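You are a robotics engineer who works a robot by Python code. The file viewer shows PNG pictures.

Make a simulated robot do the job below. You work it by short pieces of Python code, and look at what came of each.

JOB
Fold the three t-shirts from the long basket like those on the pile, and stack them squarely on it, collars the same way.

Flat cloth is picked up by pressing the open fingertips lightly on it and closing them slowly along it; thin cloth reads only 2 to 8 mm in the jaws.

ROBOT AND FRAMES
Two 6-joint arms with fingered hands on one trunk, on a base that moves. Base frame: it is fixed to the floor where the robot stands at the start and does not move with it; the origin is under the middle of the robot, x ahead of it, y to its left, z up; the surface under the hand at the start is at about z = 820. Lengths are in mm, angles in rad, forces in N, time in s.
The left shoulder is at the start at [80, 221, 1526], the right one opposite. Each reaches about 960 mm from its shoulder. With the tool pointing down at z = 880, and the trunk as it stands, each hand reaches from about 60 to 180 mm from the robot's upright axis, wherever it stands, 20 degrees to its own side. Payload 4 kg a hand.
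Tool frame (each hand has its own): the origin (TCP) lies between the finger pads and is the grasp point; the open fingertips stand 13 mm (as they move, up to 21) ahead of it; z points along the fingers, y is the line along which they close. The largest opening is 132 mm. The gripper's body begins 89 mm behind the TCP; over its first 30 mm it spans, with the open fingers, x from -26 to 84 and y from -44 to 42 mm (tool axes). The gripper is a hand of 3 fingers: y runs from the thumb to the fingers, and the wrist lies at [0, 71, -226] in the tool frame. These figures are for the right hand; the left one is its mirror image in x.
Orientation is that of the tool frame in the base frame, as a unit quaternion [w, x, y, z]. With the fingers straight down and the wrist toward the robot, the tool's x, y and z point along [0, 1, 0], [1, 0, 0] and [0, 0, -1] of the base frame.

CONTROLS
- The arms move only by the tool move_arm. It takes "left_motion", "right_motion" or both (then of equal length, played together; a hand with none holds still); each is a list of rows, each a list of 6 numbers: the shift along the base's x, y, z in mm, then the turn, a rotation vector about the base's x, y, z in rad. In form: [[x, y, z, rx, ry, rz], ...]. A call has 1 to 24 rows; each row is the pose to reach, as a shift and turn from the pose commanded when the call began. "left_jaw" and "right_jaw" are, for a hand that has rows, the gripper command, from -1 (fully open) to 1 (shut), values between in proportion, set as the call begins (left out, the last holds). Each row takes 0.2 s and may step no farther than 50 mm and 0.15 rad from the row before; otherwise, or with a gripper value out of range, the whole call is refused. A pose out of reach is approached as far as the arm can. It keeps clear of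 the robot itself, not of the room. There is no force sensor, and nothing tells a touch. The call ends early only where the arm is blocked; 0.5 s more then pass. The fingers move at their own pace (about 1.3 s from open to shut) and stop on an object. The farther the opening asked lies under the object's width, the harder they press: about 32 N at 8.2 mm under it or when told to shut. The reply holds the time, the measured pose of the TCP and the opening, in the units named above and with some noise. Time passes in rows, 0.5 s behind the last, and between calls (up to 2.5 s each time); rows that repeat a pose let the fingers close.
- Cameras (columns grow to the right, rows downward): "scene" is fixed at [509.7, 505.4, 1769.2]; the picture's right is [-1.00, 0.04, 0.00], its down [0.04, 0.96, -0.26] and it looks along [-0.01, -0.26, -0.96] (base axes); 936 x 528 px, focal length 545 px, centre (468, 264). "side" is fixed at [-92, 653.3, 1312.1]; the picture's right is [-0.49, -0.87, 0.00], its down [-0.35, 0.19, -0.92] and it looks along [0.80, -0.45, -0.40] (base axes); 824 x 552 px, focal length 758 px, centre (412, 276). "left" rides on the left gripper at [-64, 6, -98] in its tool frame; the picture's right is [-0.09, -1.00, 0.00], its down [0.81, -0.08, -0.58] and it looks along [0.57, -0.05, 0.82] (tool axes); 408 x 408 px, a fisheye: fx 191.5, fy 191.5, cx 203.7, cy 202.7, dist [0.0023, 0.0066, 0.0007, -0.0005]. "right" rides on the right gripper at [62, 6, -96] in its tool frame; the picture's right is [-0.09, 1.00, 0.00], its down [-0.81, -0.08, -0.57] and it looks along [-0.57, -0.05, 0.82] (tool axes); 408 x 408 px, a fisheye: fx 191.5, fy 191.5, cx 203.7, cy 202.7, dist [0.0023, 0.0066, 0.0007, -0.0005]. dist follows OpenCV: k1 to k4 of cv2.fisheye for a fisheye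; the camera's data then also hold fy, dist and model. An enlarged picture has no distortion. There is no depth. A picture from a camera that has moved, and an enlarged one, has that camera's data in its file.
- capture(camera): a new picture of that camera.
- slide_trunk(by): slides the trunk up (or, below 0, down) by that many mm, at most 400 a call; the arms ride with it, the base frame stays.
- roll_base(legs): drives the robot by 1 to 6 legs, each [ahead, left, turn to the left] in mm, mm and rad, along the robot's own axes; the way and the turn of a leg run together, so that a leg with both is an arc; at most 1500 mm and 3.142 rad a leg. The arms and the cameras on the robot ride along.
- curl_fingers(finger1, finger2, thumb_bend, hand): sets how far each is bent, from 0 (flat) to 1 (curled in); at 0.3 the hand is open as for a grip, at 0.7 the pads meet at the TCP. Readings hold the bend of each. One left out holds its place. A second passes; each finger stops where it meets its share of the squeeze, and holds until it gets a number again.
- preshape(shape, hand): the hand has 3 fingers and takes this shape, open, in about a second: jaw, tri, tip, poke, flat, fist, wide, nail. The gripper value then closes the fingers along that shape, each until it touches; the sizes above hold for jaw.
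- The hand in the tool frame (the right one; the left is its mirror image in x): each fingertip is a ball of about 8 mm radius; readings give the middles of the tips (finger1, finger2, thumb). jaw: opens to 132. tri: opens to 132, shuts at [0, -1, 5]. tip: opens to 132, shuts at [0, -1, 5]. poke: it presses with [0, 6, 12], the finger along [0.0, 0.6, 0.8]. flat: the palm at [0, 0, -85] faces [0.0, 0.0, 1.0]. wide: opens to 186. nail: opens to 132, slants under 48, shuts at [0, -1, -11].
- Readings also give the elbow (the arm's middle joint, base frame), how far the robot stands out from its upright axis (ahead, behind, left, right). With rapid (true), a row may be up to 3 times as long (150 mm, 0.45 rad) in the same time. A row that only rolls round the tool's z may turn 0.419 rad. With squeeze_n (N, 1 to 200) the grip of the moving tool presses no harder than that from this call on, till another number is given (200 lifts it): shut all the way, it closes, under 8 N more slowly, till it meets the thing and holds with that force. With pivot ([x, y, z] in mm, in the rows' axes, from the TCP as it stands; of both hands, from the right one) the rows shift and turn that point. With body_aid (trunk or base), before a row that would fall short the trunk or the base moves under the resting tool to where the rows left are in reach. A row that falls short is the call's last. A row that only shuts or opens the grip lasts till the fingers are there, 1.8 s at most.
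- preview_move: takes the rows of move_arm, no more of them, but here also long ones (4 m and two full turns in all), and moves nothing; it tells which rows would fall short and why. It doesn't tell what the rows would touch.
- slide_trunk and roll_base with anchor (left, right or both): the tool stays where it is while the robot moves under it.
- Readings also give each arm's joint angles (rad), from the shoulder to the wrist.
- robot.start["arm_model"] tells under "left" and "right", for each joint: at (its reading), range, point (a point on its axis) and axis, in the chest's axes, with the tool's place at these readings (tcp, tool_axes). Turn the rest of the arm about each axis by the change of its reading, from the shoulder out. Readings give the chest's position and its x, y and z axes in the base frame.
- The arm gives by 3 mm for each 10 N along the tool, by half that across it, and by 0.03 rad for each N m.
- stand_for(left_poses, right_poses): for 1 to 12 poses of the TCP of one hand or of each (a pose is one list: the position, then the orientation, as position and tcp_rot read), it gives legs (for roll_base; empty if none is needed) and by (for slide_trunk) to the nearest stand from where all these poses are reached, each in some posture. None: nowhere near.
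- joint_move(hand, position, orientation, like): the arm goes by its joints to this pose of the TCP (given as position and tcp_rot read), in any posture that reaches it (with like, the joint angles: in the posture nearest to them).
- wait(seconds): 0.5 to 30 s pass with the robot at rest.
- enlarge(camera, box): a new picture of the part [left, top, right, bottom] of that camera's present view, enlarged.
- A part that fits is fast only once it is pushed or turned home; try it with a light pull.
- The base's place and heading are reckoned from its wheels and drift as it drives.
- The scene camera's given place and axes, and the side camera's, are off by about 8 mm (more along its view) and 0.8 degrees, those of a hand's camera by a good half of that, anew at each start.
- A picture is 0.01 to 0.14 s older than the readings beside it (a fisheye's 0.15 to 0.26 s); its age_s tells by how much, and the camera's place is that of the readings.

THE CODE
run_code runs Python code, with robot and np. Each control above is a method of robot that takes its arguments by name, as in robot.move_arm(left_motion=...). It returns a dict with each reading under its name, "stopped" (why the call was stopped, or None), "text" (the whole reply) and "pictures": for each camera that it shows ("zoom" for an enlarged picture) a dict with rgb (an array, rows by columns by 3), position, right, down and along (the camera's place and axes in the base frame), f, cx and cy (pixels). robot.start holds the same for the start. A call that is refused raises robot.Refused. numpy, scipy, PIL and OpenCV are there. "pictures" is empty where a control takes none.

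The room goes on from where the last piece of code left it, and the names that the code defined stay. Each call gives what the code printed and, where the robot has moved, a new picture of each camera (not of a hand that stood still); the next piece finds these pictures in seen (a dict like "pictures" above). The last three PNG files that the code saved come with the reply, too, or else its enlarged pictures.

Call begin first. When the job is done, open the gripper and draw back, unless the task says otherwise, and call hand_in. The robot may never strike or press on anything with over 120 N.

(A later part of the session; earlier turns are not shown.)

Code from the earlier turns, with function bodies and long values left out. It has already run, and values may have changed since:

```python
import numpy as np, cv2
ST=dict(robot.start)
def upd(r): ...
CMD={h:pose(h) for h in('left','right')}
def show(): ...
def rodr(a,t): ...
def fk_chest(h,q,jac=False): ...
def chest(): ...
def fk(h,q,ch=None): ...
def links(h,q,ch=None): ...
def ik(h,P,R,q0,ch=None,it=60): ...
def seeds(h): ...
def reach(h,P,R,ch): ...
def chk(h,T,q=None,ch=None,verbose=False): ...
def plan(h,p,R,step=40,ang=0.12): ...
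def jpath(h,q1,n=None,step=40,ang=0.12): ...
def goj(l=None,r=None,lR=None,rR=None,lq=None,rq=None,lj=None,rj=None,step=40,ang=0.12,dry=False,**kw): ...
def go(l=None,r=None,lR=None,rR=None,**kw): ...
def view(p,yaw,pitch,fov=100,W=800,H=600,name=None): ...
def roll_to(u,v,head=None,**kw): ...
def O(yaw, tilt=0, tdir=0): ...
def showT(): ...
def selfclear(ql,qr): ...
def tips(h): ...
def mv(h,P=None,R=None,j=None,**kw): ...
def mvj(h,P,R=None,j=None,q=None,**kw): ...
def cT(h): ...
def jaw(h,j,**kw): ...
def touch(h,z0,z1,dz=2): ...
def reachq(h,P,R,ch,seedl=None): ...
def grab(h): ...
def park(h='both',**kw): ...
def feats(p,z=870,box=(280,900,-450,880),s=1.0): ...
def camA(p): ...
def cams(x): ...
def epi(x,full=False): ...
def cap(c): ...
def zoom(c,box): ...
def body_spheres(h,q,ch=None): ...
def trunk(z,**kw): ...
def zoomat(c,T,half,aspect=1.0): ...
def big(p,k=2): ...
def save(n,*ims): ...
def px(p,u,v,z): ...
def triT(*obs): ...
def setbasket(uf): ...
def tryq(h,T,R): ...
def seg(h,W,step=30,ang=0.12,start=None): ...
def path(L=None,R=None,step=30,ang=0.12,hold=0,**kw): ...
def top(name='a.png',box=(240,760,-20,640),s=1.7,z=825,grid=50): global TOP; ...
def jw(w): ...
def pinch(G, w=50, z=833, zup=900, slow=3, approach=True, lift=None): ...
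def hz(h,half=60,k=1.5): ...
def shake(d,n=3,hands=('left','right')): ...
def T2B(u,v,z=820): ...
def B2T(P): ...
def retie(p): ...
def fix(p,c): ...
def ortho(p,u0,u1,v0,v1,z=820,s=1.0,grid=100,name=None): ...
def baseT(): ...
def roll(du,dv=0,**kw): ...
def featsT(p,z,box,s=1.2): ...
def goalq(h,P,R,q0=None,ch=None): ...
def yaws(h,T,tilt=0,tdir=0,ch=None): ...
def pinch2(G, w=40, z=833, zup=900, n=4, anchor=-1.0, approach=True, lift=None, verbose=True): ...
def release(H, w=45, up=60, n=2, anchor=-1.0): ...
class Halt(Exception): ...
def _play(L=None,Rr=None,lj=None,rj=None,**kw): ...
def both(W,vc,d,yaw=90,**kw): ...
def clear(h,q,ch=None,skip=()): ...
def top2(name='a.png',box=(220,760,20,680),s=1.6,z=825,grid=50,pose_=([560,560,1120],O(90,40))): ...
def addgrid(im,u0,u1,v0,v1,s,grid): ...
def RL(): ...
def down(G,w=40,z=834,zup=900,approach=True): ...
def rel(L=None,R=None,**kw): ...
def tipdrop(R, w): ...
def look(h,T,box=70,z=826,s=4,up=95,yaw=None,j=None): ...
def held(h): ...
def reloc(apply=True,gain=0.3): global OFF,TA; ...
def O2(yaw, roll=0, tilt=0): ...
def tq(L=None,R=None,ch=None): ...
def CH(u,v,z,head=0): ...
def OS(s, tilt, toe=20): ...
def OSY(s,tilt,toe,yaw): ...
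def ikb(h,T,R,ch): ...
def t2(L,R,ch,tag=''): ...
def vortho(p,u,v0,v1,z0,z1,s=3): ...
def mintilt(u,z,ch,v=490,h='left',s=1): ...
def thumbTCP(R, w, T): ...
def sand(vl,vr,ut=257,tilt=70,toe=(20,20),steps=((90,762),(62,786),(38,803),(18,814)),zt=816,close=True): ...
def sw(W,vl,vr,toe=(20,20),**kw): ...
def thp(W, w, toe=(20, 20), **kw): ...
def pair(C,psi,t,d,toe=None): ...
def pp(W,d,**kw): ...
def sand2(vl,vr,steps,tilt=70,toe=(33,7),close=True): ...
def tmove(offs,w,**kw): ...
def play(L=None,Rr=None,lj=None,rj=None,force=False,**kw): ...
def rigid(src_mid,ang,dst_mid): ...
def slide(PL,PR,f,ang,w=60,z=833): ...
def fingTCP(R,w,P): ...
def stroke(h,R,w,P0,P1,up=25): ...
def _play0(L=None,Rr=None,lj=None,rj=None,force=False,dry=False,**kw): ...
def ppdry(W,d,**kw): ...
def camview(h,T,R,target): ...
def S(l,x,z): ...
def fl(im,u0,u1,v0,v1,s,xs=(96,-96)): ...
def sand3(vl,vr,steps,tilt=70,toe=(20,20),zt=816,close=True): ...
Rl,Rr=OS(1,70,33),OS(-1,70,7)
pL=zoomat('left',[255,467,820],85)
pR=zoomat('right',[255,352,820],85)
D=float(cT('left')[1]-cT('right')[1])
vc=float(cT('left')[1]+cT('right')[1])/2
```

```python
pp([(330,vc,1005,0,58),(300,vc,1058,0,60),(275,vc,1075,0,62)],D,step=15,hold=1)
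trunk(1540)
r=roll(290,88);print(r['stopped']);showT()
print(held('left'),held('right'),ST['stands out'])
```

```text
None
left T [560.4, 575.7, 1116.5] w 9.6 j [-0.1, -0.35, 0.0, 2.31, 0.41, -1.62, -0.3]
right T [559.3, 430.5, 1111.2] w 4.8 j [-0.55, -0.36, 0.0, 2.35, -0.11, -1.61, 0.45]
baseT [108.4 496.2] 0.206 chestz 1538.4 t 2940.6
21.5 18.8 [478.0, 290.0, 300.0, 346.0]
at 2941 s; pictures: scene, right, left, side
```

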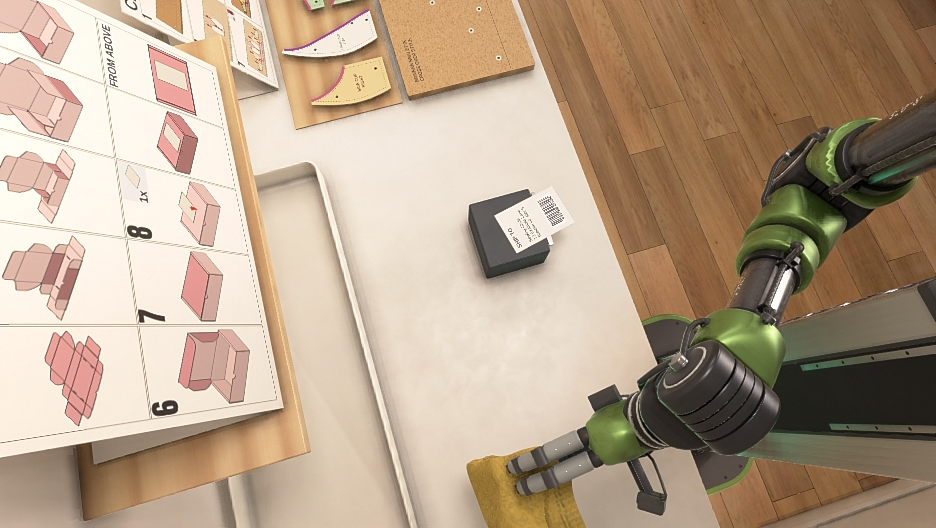

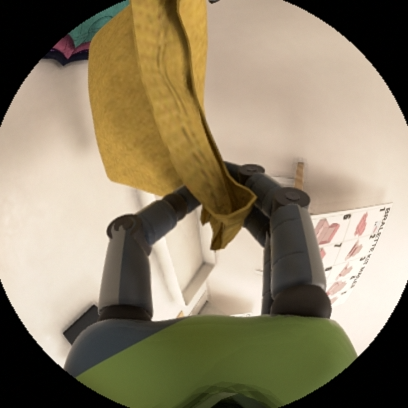

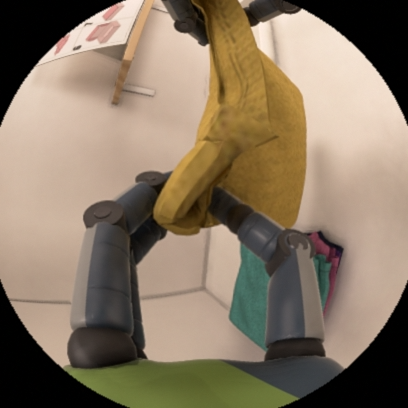

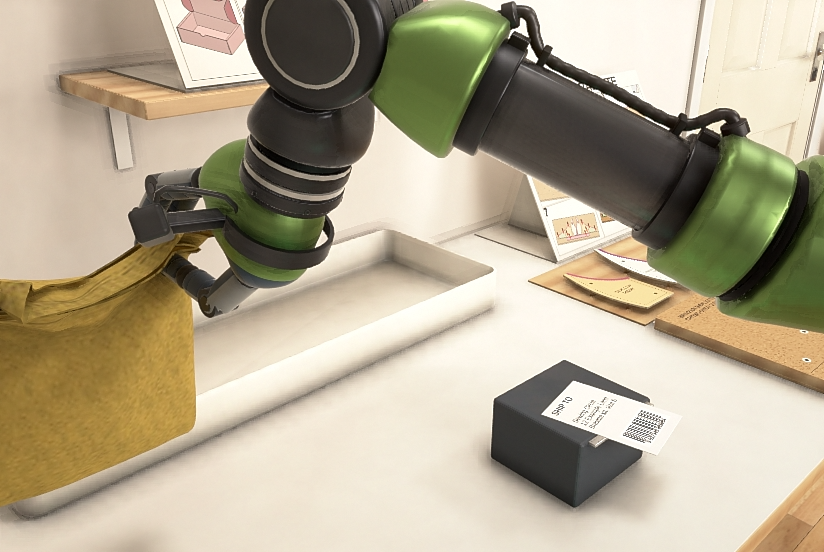

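```python
trunk(1576);r=roll(100,-6);print(r['stopped']);showT()
W1=[(660,545,1153,10,60),(664,600,1153,28,57),(662,660,1152,48,56),(658,735,1150,75,55),(658,790,1148,90,52)]
for w in W1+[(659,827,1142,89.5,50)]: t2(*pair(w[:3],w[3],w[4],D),None,str(w))
b=B2T(np.array(ST['chest position']));print(b)
for w in [(659,827,1099,90,50),(659,743,1026,90,45),(659,675,936,90,38),(659,595,940,90,38)]: t2(*pair(w[:3],w[3],w[4],D),CH(208,490,1550),str(w))
Q=ppdry(W1,D,step=20,ang=0.08)
```

```text
None
left T [657.9, 571.3, 1152.9] w 9.6 j [-0.1, -0.35, 0.0, 2.31, 0.41, -1.62, -0.3]
right T [656.3, 425.1, 1151.1] w 4.8 j [-0.55, -0.36, 0.0, 2.35, -0.11, -1.62, 0.44]
baseT [215.9 490. ] 0.21 chestz 1575.2 t 2944.2
(660, 545, 1153, 10, 60) L e0.00 m0.20 [-0.0, -0.4, 0.0, 2.4, 0.4, -1.6, -0.2] (120, 'elbow', 'lwall') | R e0.00 m0.29 [-0.6, -0.2, 0.0, 2.3, -0.0, -1.7, 0.3] (143, 'knuckle', 'shelf') (42, 'cam', 'cam')
(664, 600, 1153, 28, 57) L e0.00 m0.13 [-0.0, -0.5, 0.0, 2.4, 0.3, -1.6, 0.1] (121, 'elbow', 'lwall') | R e0.00 m0.22 [-0.5, -0.1, 0.0, 2.1, 0.1, -1.8, -0.0] (130, 'box', 'shelf') (42, 'cam', 'cam')
(662, 660, 1152, 48, 56) L e0.00 m0.08 [-0.1, -0.6, 0.0, 2.5, 0.1, -1.4, 0.5] (108, 'elbow', 'lwall') | R e0.00 m0.19 [-0.5, 0.1, 0.0, 1.9, 0.2, -1.8, -0.3] (121, 'wrist', 'shelf') (42, 'cam', 'cam')
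(658, 735, 1150, 75, 55) L e0.00 m0.08 [-0.3, -0.6, 0.0, 2.5, -0.1, -1.5, 1.1] (78, 'elbow', 'lwall') | R e0.00 m0.22 [-0.6, 0.4, 0.0, 1.5, 0.2, -1.8, -0.7] (163, 'fore', 'shelf') (42, 'cam', 'cam')
(658, 790, 1148, 90, 52) L e0.00 m0.11 [-0.2, -0.5, 0.0, 2.5, -0.2, -1.5, 1.3] (96, 'elbow', 'lwall') | R e0.00 m0.28 [-0.7, 0.7, 0.0, 1.1, 0.2, -1.7, -0.9] (100, 'tip', 'lwall') (42, 'cam', 'cam')
(659, 827, 1142, 89.5, 50) L e0.00 m0.11 [0.1, -0.5, 0.0, 2.5, -0.0, -1.5, 1.1] (62, 'tip', 'lwall') | R e0.00 m0.36 [-0.7, 0.8, 0.0, 0.9, 0.2, -1.7, -0.9] (64, 'tip', 'lwall') (42, 'cam', 'cam')
[ 212.29  491.76 1575.2 ]
(659, 827, 1099, 90, 50) L e0.00 m0.16 [0.1, -0.5, 0.0, 2.4, -0.0, -1.4, 1.1] (62, 'tip', 'lwall') | R e0.00 m0.44 [-0.7, 0.8, 0.0, 0.8, 0.2, -1.6, -0.9] (63, 'tip', 'lwall') (42, 'cam', 'cam')
(659, 743, 1026, 90, 45) L e0.00 m0.35 [-0.3, -0.5, 0.0, 2.2, -0.1, -1.3, 1.5] (80, 'elbow', 'lwall') | R e0.00 m0.43 [-0.7, 0.7, 0.0, 0.9, 0.1, -1.6, -1.0] (147, 'tip', 'lwall') (42, 'cam', 'cam')
(659, 675, 936, 90, 38) L e0.00 m0.63 [-0.5, -0.5, 0.0, 1.9, -0.1, -1.0, 1.7] (60, 'elbow', 'lwall') | R e0.00 m0.56 [-0.6, 0.6, 0.0, 0.7, 0.0, -1.4, -1.1] (79, 'knuckle', 'bk_f') (42, 'cam', 'cam')
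(659, 595, 940, 90, 38) L e0.00 m0.70 [-0.8, -0.3, 0.0, 1.9, -0.2, -1.1, 2.0] (61, 'elbow', 'lwall') | R e0.00 m0.43 [-0.5, 0.4, 0.0, 1.0, 0.0, -1.6, -1.2] (46, 'knuckle', 'bk_f') (34, 'wrist', 'fore')
clearance (78, 'elbow', 'lwall', 'left', 17) self (38, 'cam', 'cam', 13) margin 0.07
at 2944 s; pictures: scene, right, left, side
```

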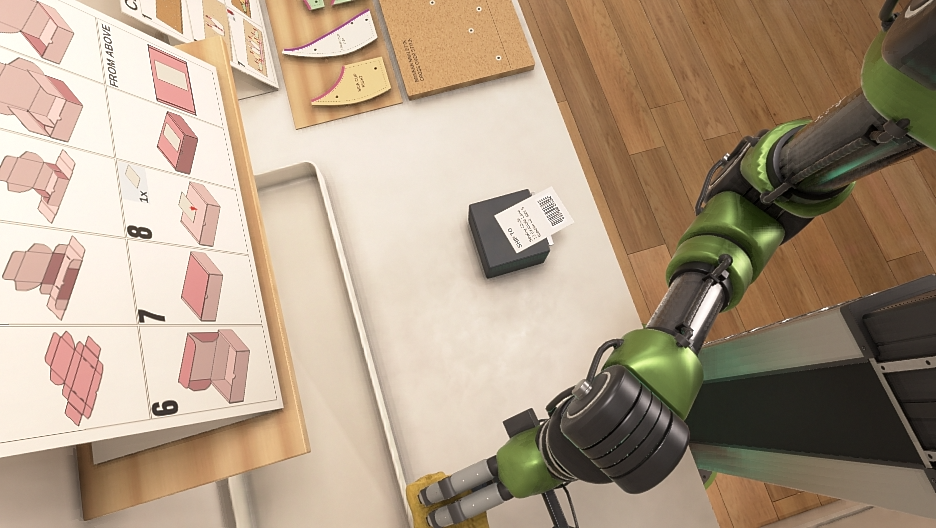

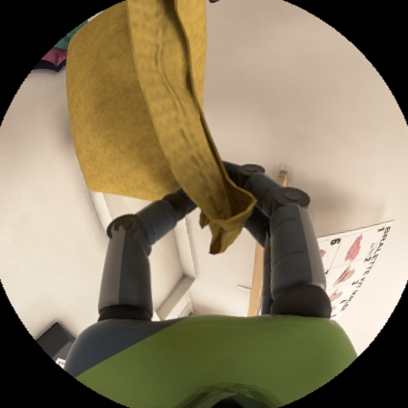

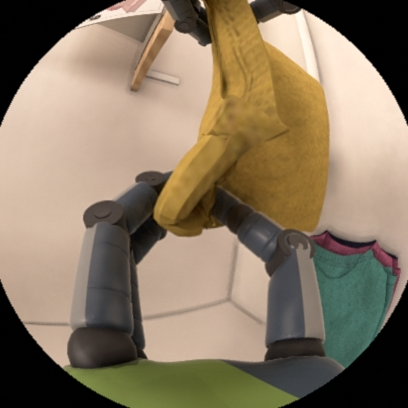

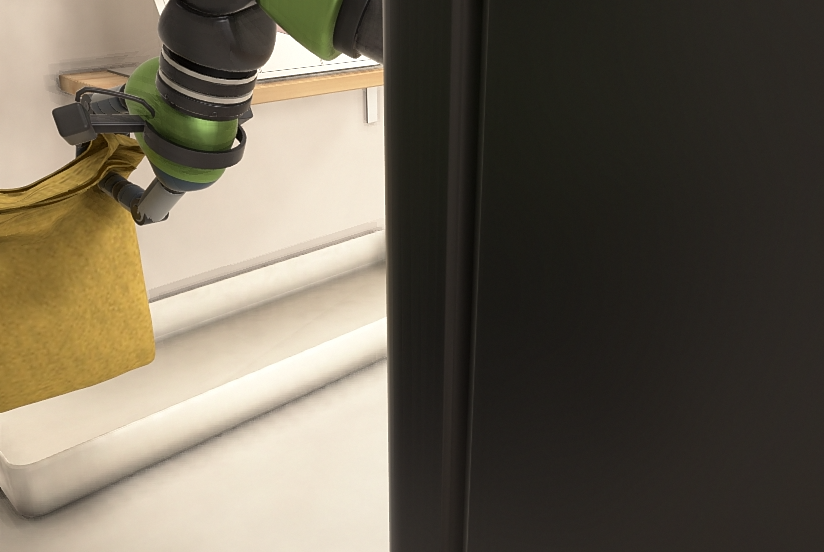

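```python
W1=[(662,545,1146,10,60),(666,600,1144,28,57),(664,660,1142,48,56),(660,735,1140,75,55),(658,790,1138,90,52)]
pp(W1,D,step=20,ang=0.08,hold=3);showT();print(ST['stands out'],held('left'),held('right'))
pl=cap('left');pr=cap('right')
a=ortho(pl,500,820,560,910,z=906,s=2,grid=20);b=ortho(pr,500,820,560,910,z=906,s=2,grid=20)
save('a.png',a,b)
```

```text
left T [587.0, 790.9, 1136.9] w 9.3 j [-0.19, -0.54, 0.0, 2.44, -0.18, -1.49, 1.3]
right T [733.1, 790.2, 1137.4] w 3.6 j [-0.68, 0.66, 0.0, 1.12, 0.21, -1.71, -0.93]
baseT [215.9 490. ] 0.21 chestz 1577.2 t 2953.4
[609.0, 290.0, 324.0, 320.0] 21.5 18.8
at 2953 s; pictures: scene, right, left, side, a.png
```

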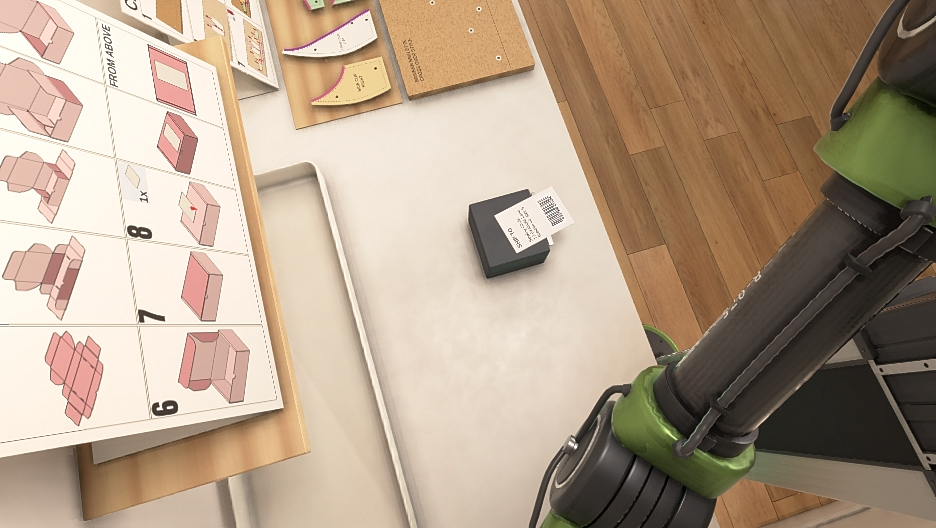

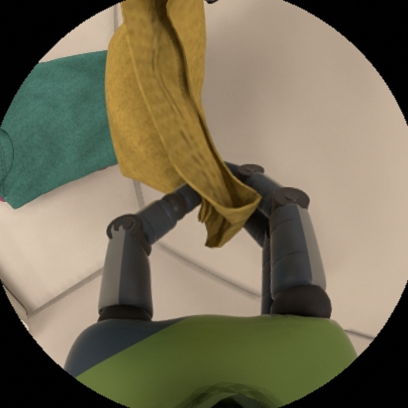

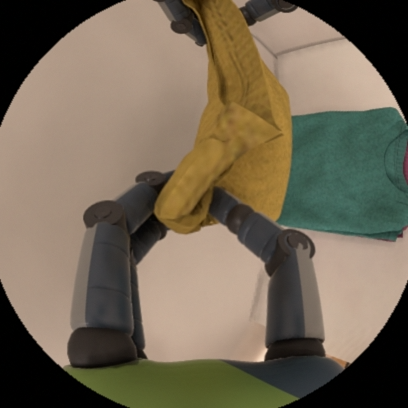

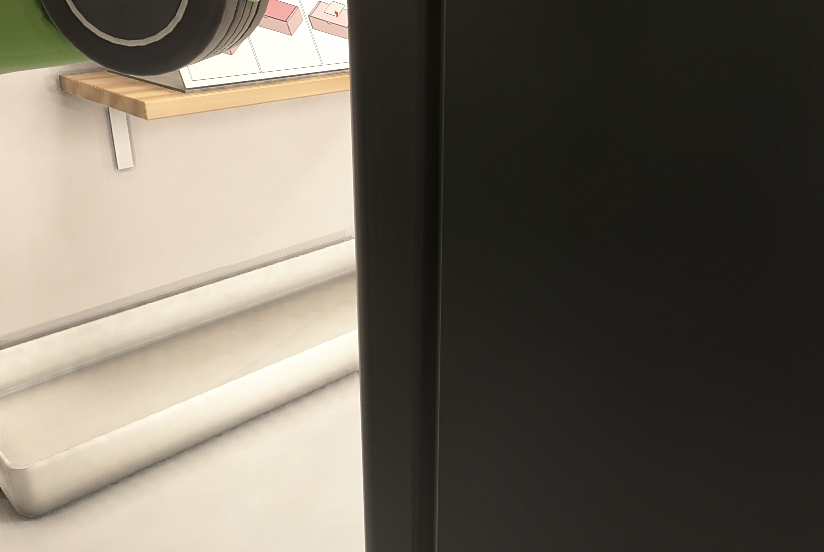

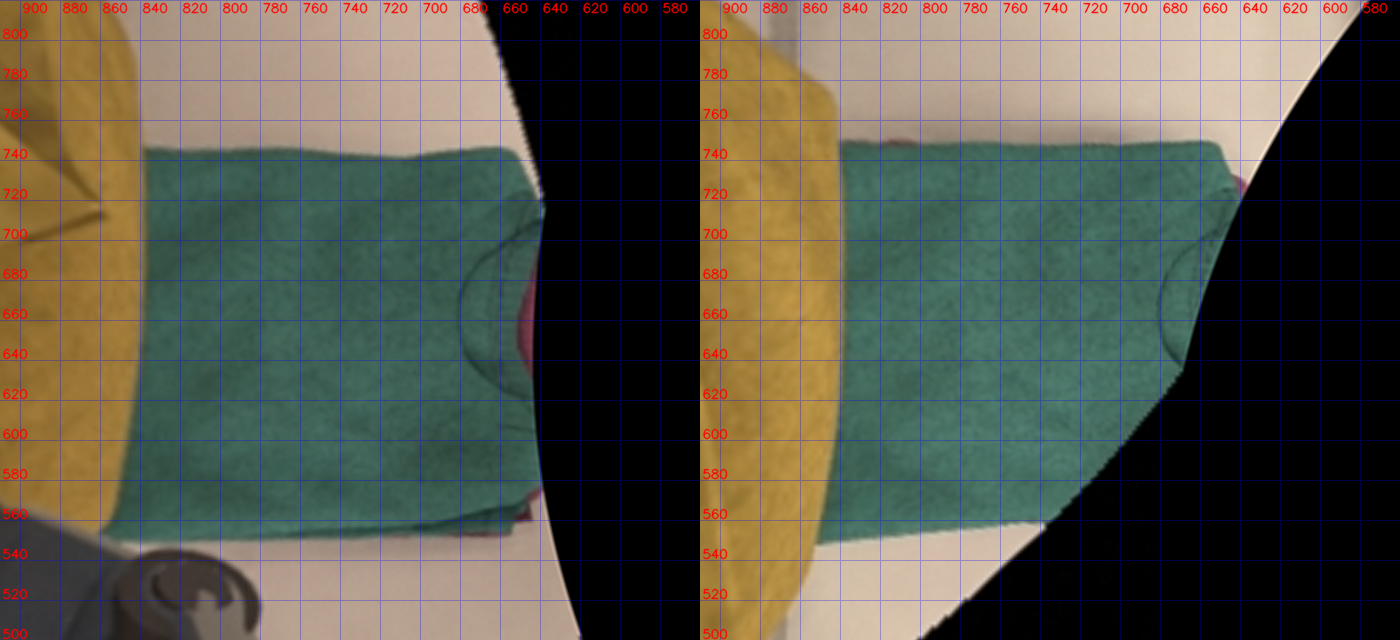

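```python
PS=90.5
pp([(648.5,823,1134,PS,50)],D,step=15,hold=2)
trunk(1552);showT()
pp([(648.5,823,1097,PS,50),(649,786,1068,PS,48),(649.3,740,1026,PS,45)],D,step=10,hold=2);showT()
pl=cap('left');pr=cap('right')
a=ortho(pl,500,820,560,910,z=910,s=2,grid=20);b=ortho(pr,500,820,560,910,z=910,s=2,grid=20)
save('a.png',a,b)
```

```text
left T [578.2, 822.0, 1109.6] w 9.3 j [0.02, -0.57, 0.0, 2.46, -0.07, -1.45, 1.12]
right T [722.5, 821.5, 1109.6] w 3.6 j [-0.74, 0.72, 0.0, 1.0, 0.19, -1.67, -0.89]
baseT [215.9 490. ] 0.21 chestz 1550.0 t 2956.7
left T [578.1, 739.6, 1025.7] w 9.3 j [-0.36, -0.56, 0.0, 2.24, -0.15, -1.26, 1.55]
right T [721.1, 742.1, 1024.9] w 3.6 j [-0.66, 0.56, 0.0, 1.07, 0.12, -1.64, -0.98]
baseT [215.9 490. ] 0.21 chestz 1549.9 t 2960.4
at 2960 s; pictures: scene, right, left, side, a.png
```

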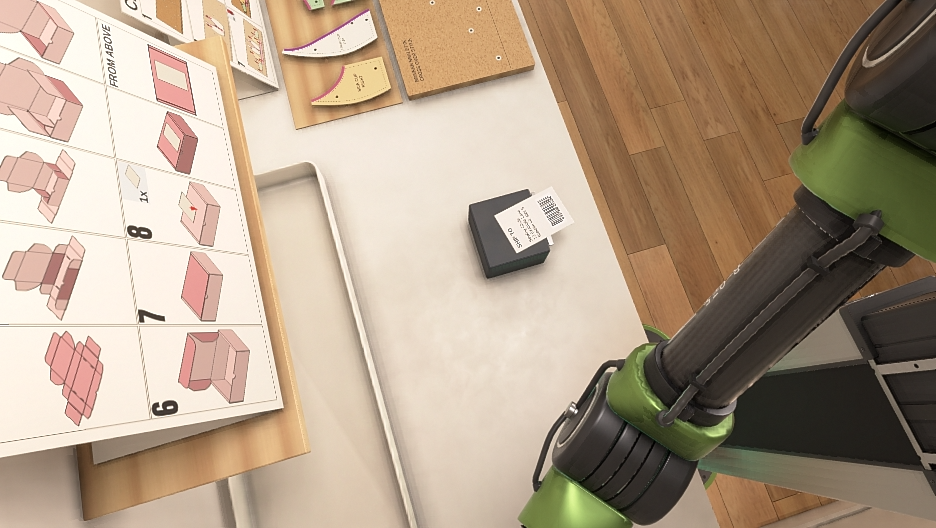

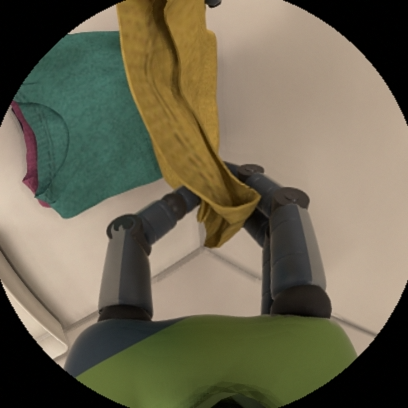

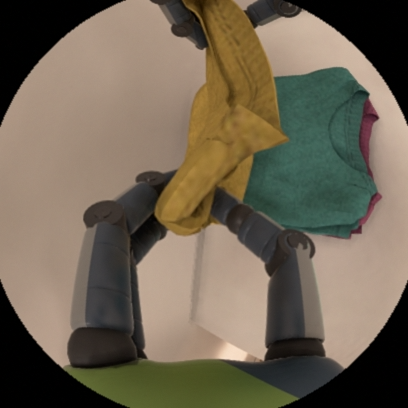

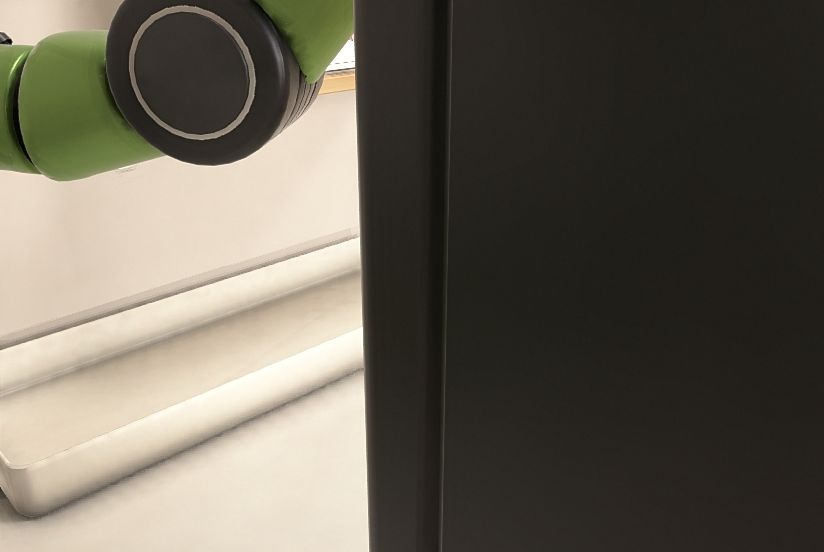

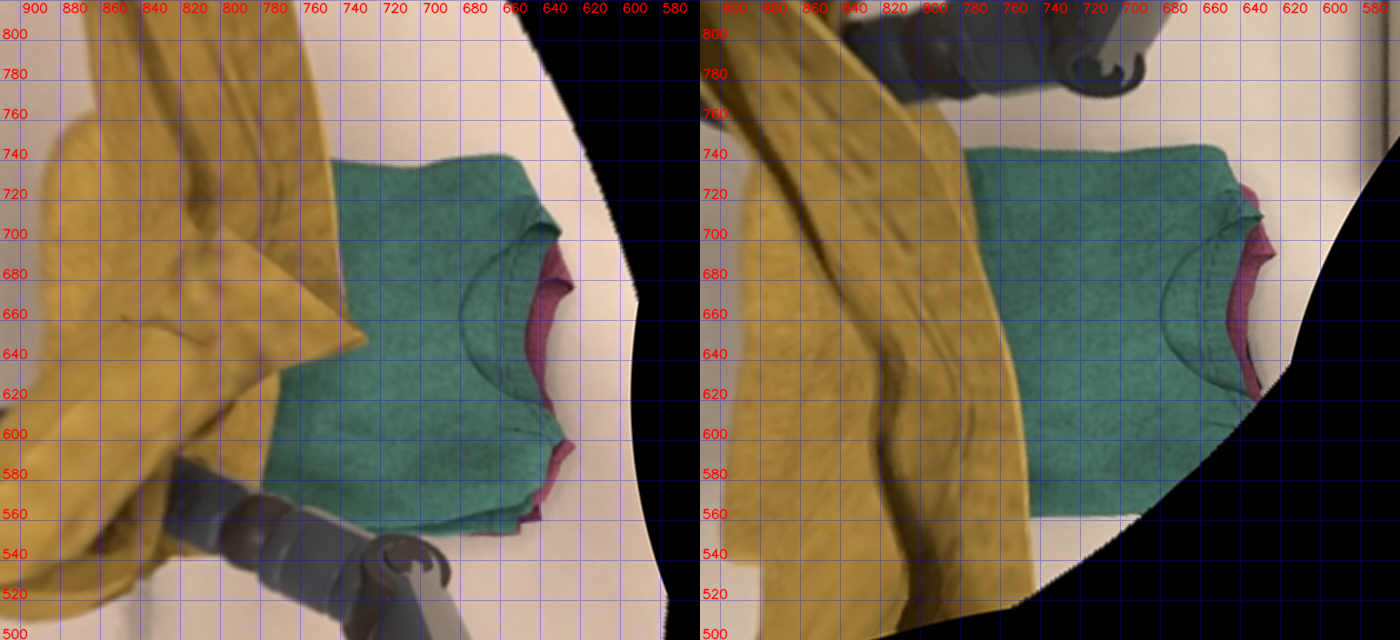

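```python
pp([(650,698,976,PS,42),(650.5,672,940,PS,38)],D,step=8,hold=2)
th={h:tips(h)[2] for h in('left','right')};print(th)
RR={h:CMD[h][1] for h in th}
b=np.hstack([cap('left')['rgb'],cap('right')['rgb']])
tmove([[0,0,0]],24);tmove([[0,0,0]],42,hold=1)
save('b.png',b)
save('c.png',np.hstack([big(cap('left'),2),big(cap('right'),2)]))
```

```text
{'left': array([580.54, 665.38, 934.47]), 'right': array([721.61, 669.57, 931.11])}
at 2966 s; pictures: scene, right, left, side, b.png, c.png
```

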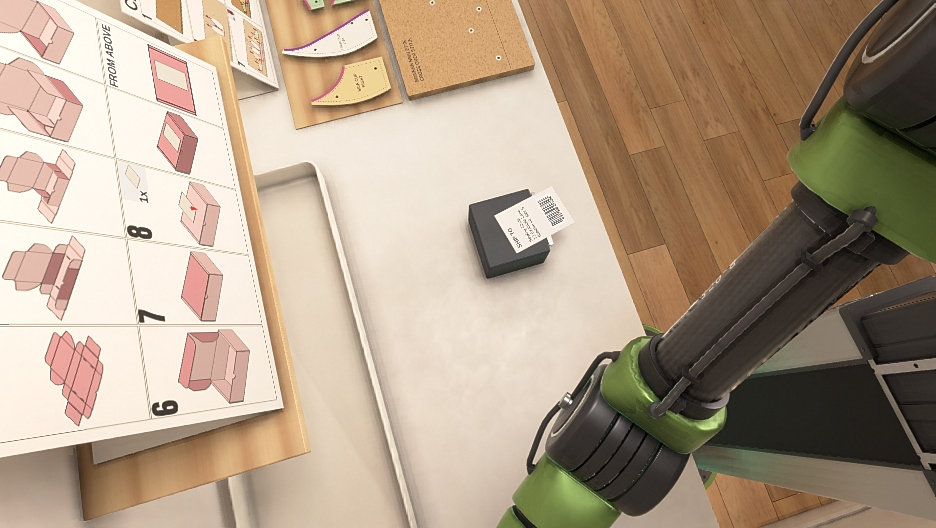

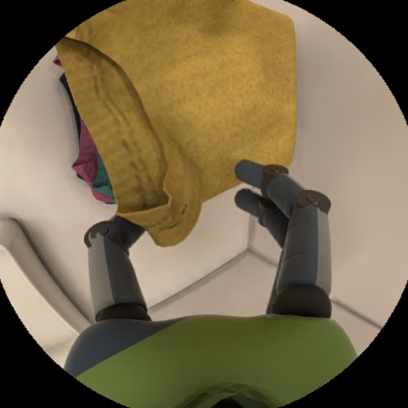

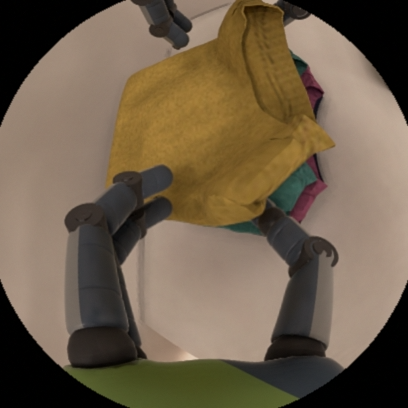

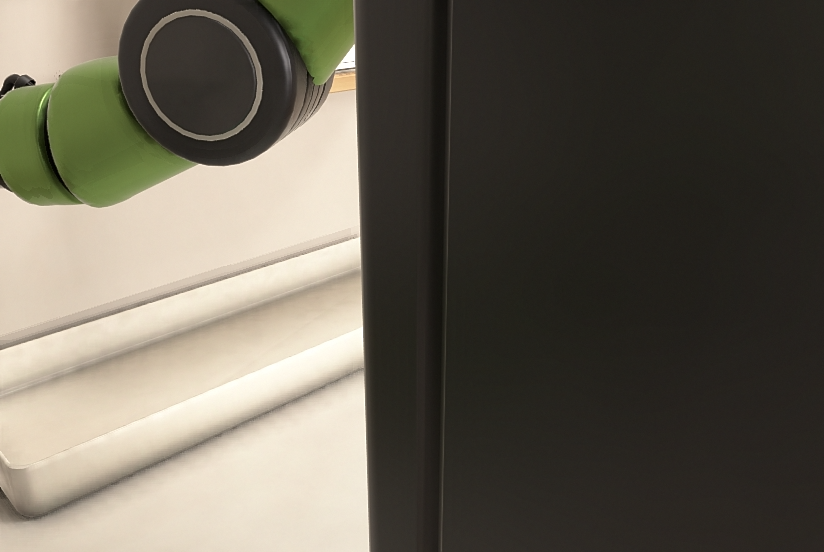

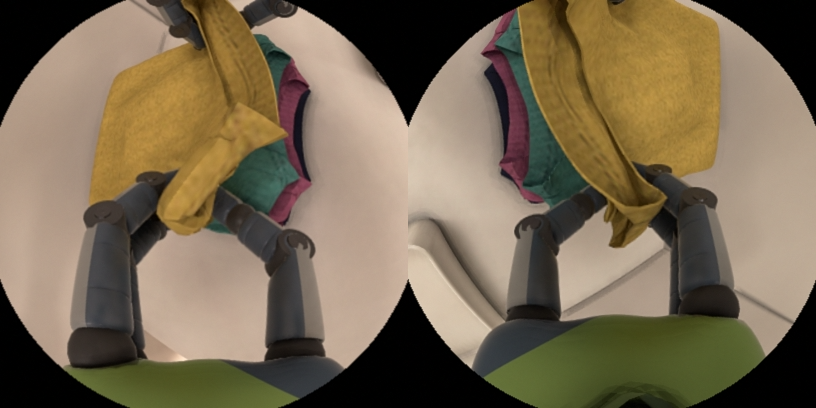

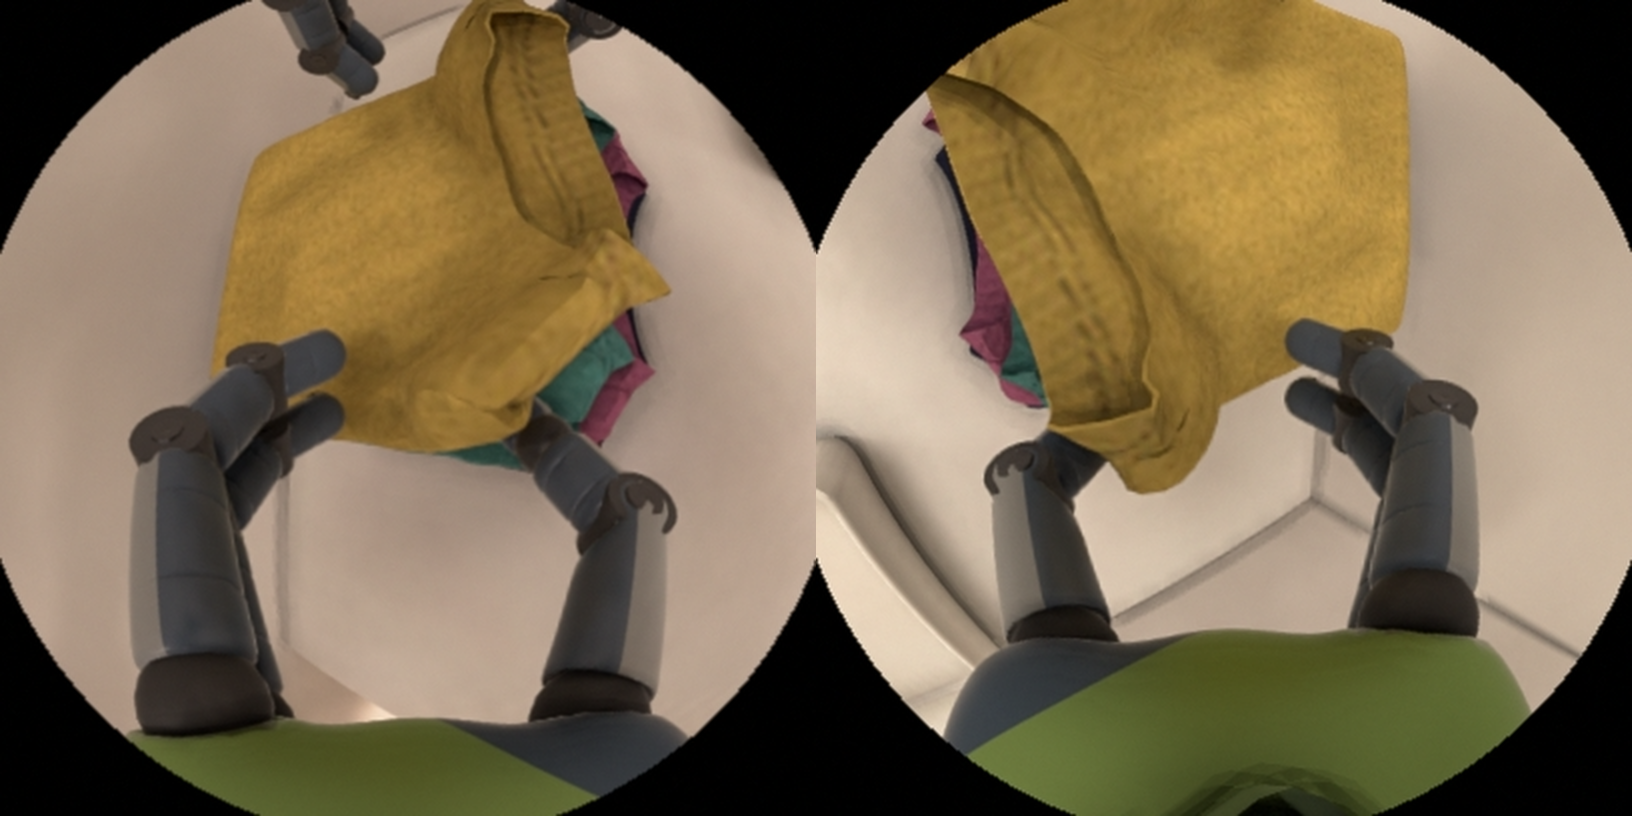

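```python
tmove([[0,-40,0],[0,-75,3]],42,step=8)
save('c.png',np.hstack([cap('left')['rgb'],cap('right')['rgb']]))
tmove([[0,-83,40],[0,-40,130]],42,step=20,hold=2)
pl=cap('left');pr=cap('right')
a=ortho(pl,500,820,560,910,z=930,s=2,grid=20);b=ortho(pr,500,820,560,910,z=930,s=2,grid=20)
save('a.png',a,b)
```

```text
at 2972 s; pictures: scene, right, left, side, c.png, a.png
```

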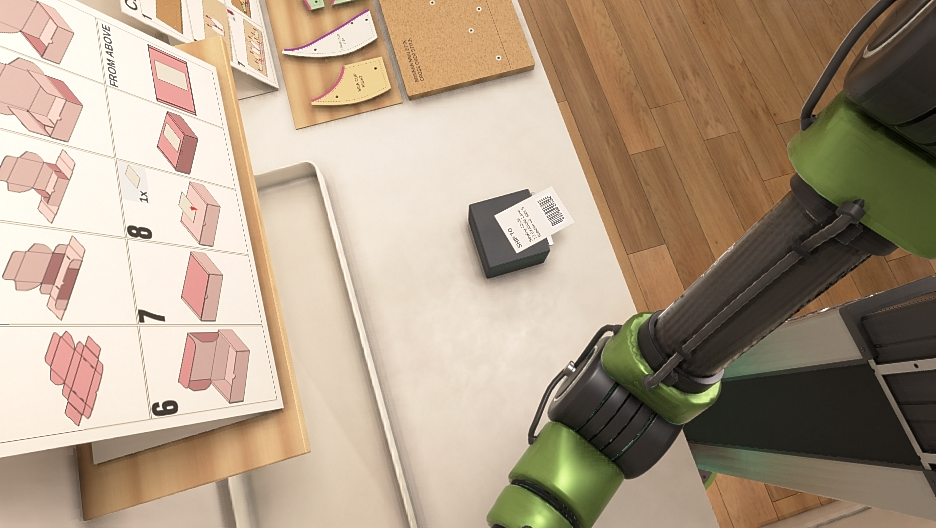

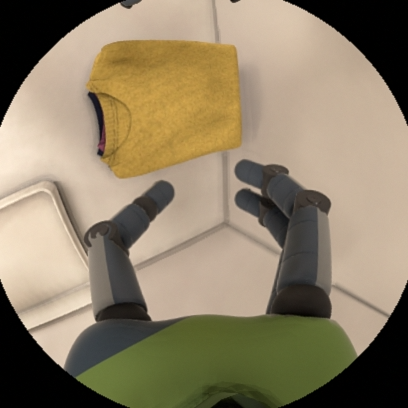

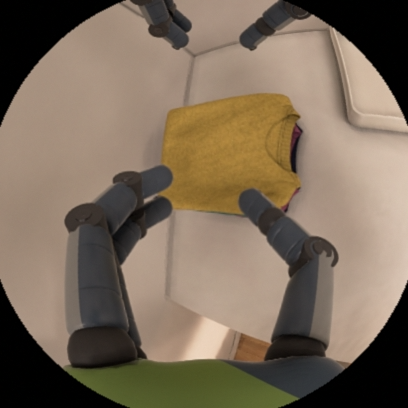

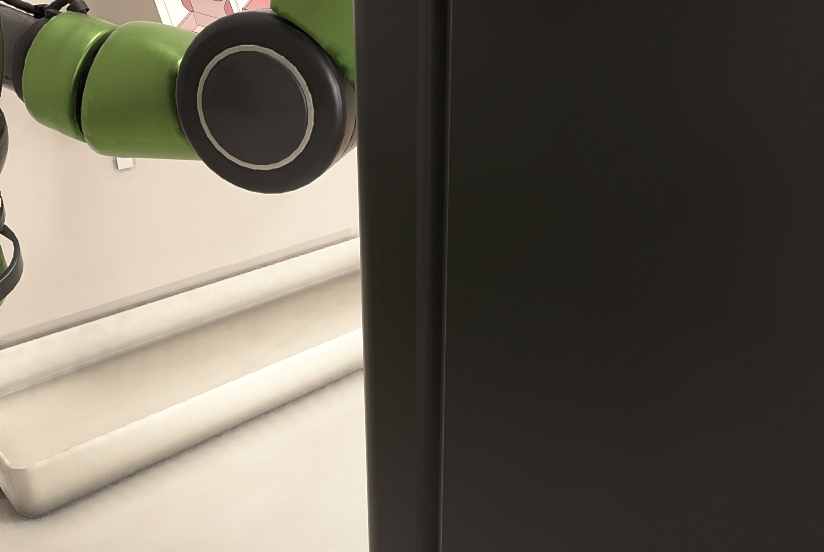

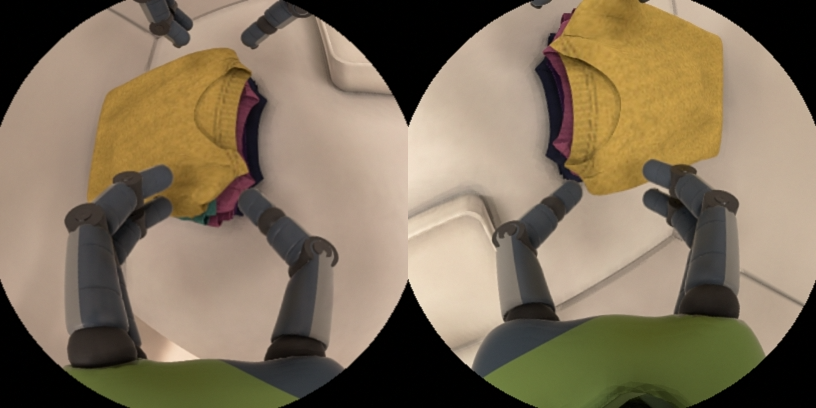

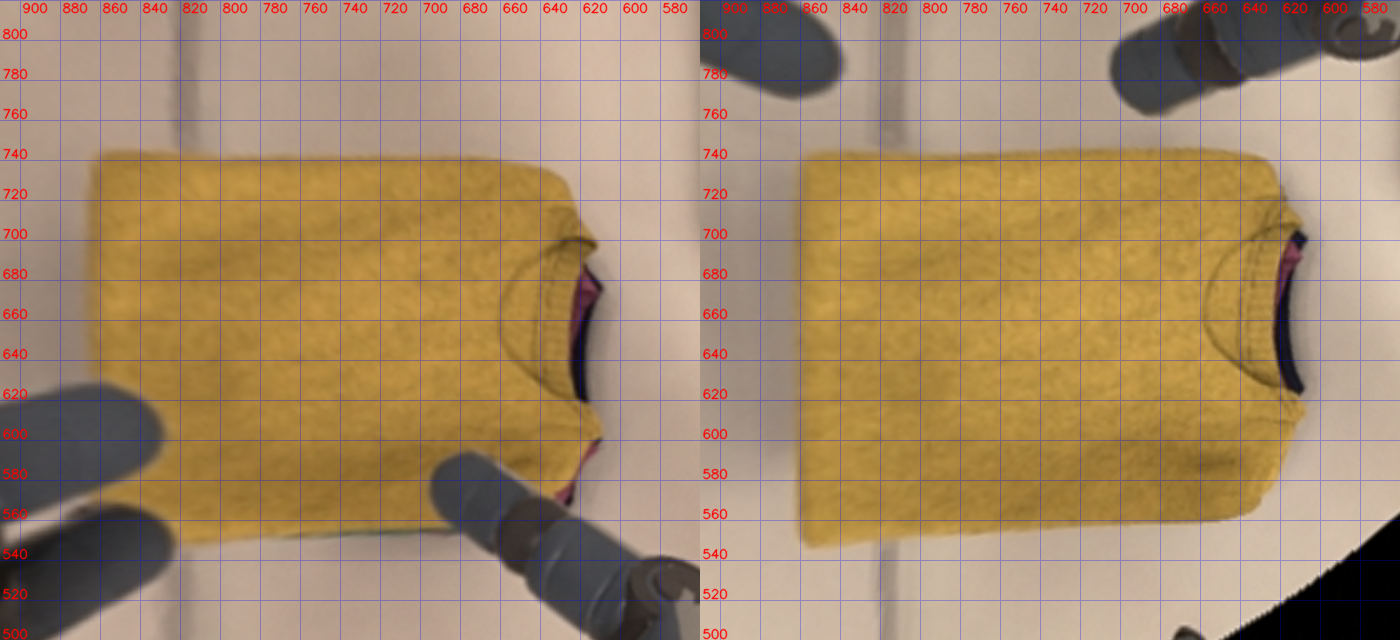

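```python
showT()
```

```text
left T [577.9, 646.4, 1085.0] w 41.7 j [-0.68, -0.44, 0.0, 2.37, -0.17, -1.51, 1.85]
right T [721.3, 654.2, 1082.7] w 41.4 j [-0.57, 0.46, 0.0, 1.43, 0.02, -1.98, -1.06]
baseT [215.9 490. ] 0.21 chestz 1551.3 t 2971.7
at 2972 s; pictures: none, as the robot has not moved
```

```python
roll(-160,0); showT(); roll(0,-150); park('both',lj=jw(60),rj=jw(60)); jaw('right',-1); RL(); reloc(True,gain=0.8); showT()
```

```text
left T [418.9, 642.6, 1085.2] w 41.7 j [-0.68, -0.44, 0.0, 2.36, -0.17, -1.51, 1.85]
right T [561.6, 649.2, 1081.8] w 41.4 j [-0.56, 0.47, 0.0, 1.42, 0.02, -1.98, -1.06]
baseT [ 57.3 490.7] 0.206 chestz 1551.5 t 2974.0
reloc [-6.514, -4.139, -0.004] inl 20
reloc [-0.268, 0.186, -0.005] inl 30
left T [548.9, 704.7, 1050.2] w 58.8 j [0.43, -0.16, 0.0, 2.05, 0.6, -1.5, 1.19]
right T [524.7, -131.3, 1061.0] w 131.4 j [0.86, -0.06, 0.0, 1.95, 0.87, -1.63, 1.11]
baseT [ 56.9 338.8] 0.21 chestz 1551.2 t 2985.4
at 2985 s; pictures: scene, right, left, side
```

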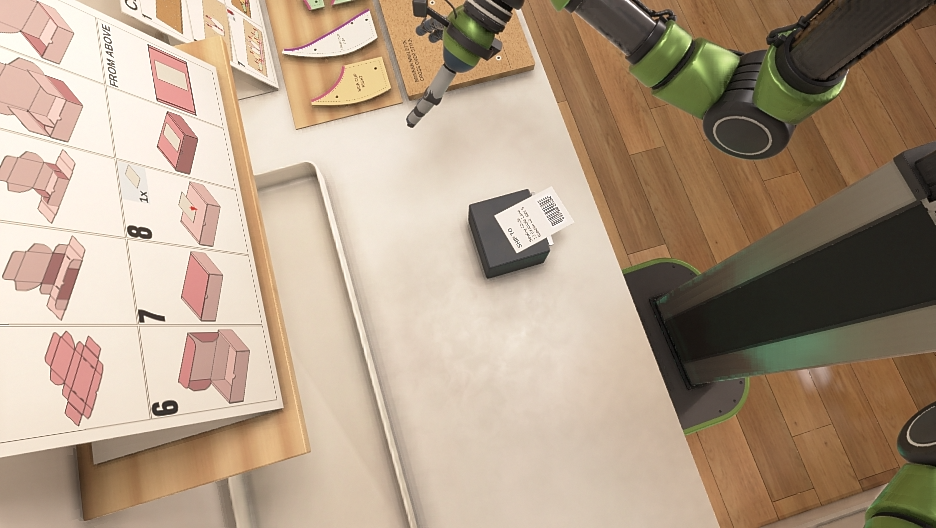

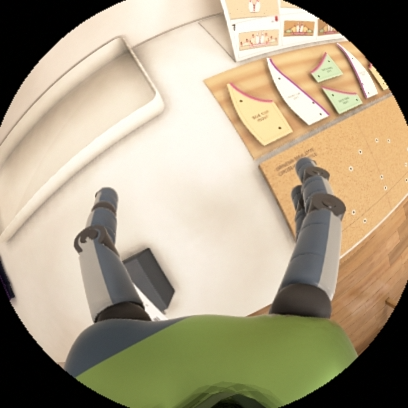

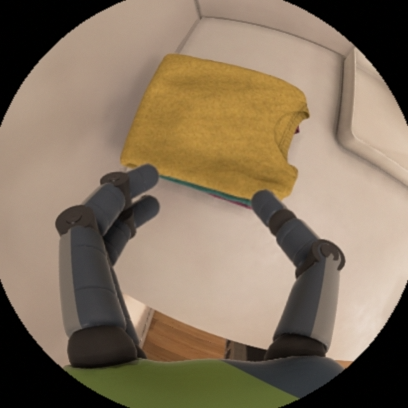

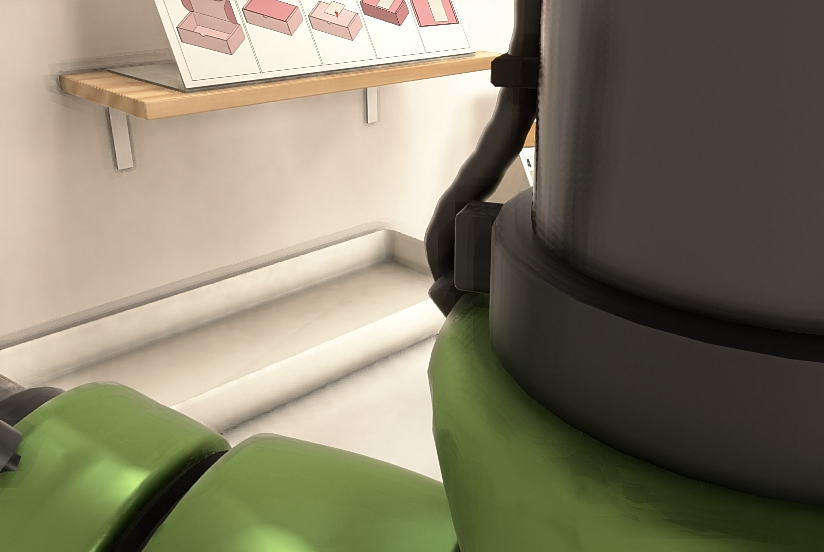

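```python
park('right');jaw('left',-1)
mvj('left',[600,720,1100],O(90,30));upd(robot.wait(seconds=0.5))
pT=cap('left');zT=zoomat('left',[645,740,925],110)
mvj('left',[470,600,980],O(90,60,35));upd(robot.wait(seconds=0.5))
zS=zoomat('left',[600,720,870],95)
save('a.png',big(zT,2),big(zS,2))
ortho(zT,500,800,560,910,z=925,s=2.5,grid=50,name='b.png')
showT()
```

```text
left T [469.8, 595.7, 979.7] w 130.7 j [-0.17, -0.57, 0.0, 2.0, 0.08, -0.64, 1.38]
right T [499.3, -135.4, 1053.4] w 131.4 j [0.77, -0.15, 0.0, 2.05, 0.61, -1.52, 1.19]
baseT [ 56.9 338.8] 0.21 chestz 1550.9 t 2992.5
at 2992 s; pictures: scene, right, left, side, a.png, b.png
```

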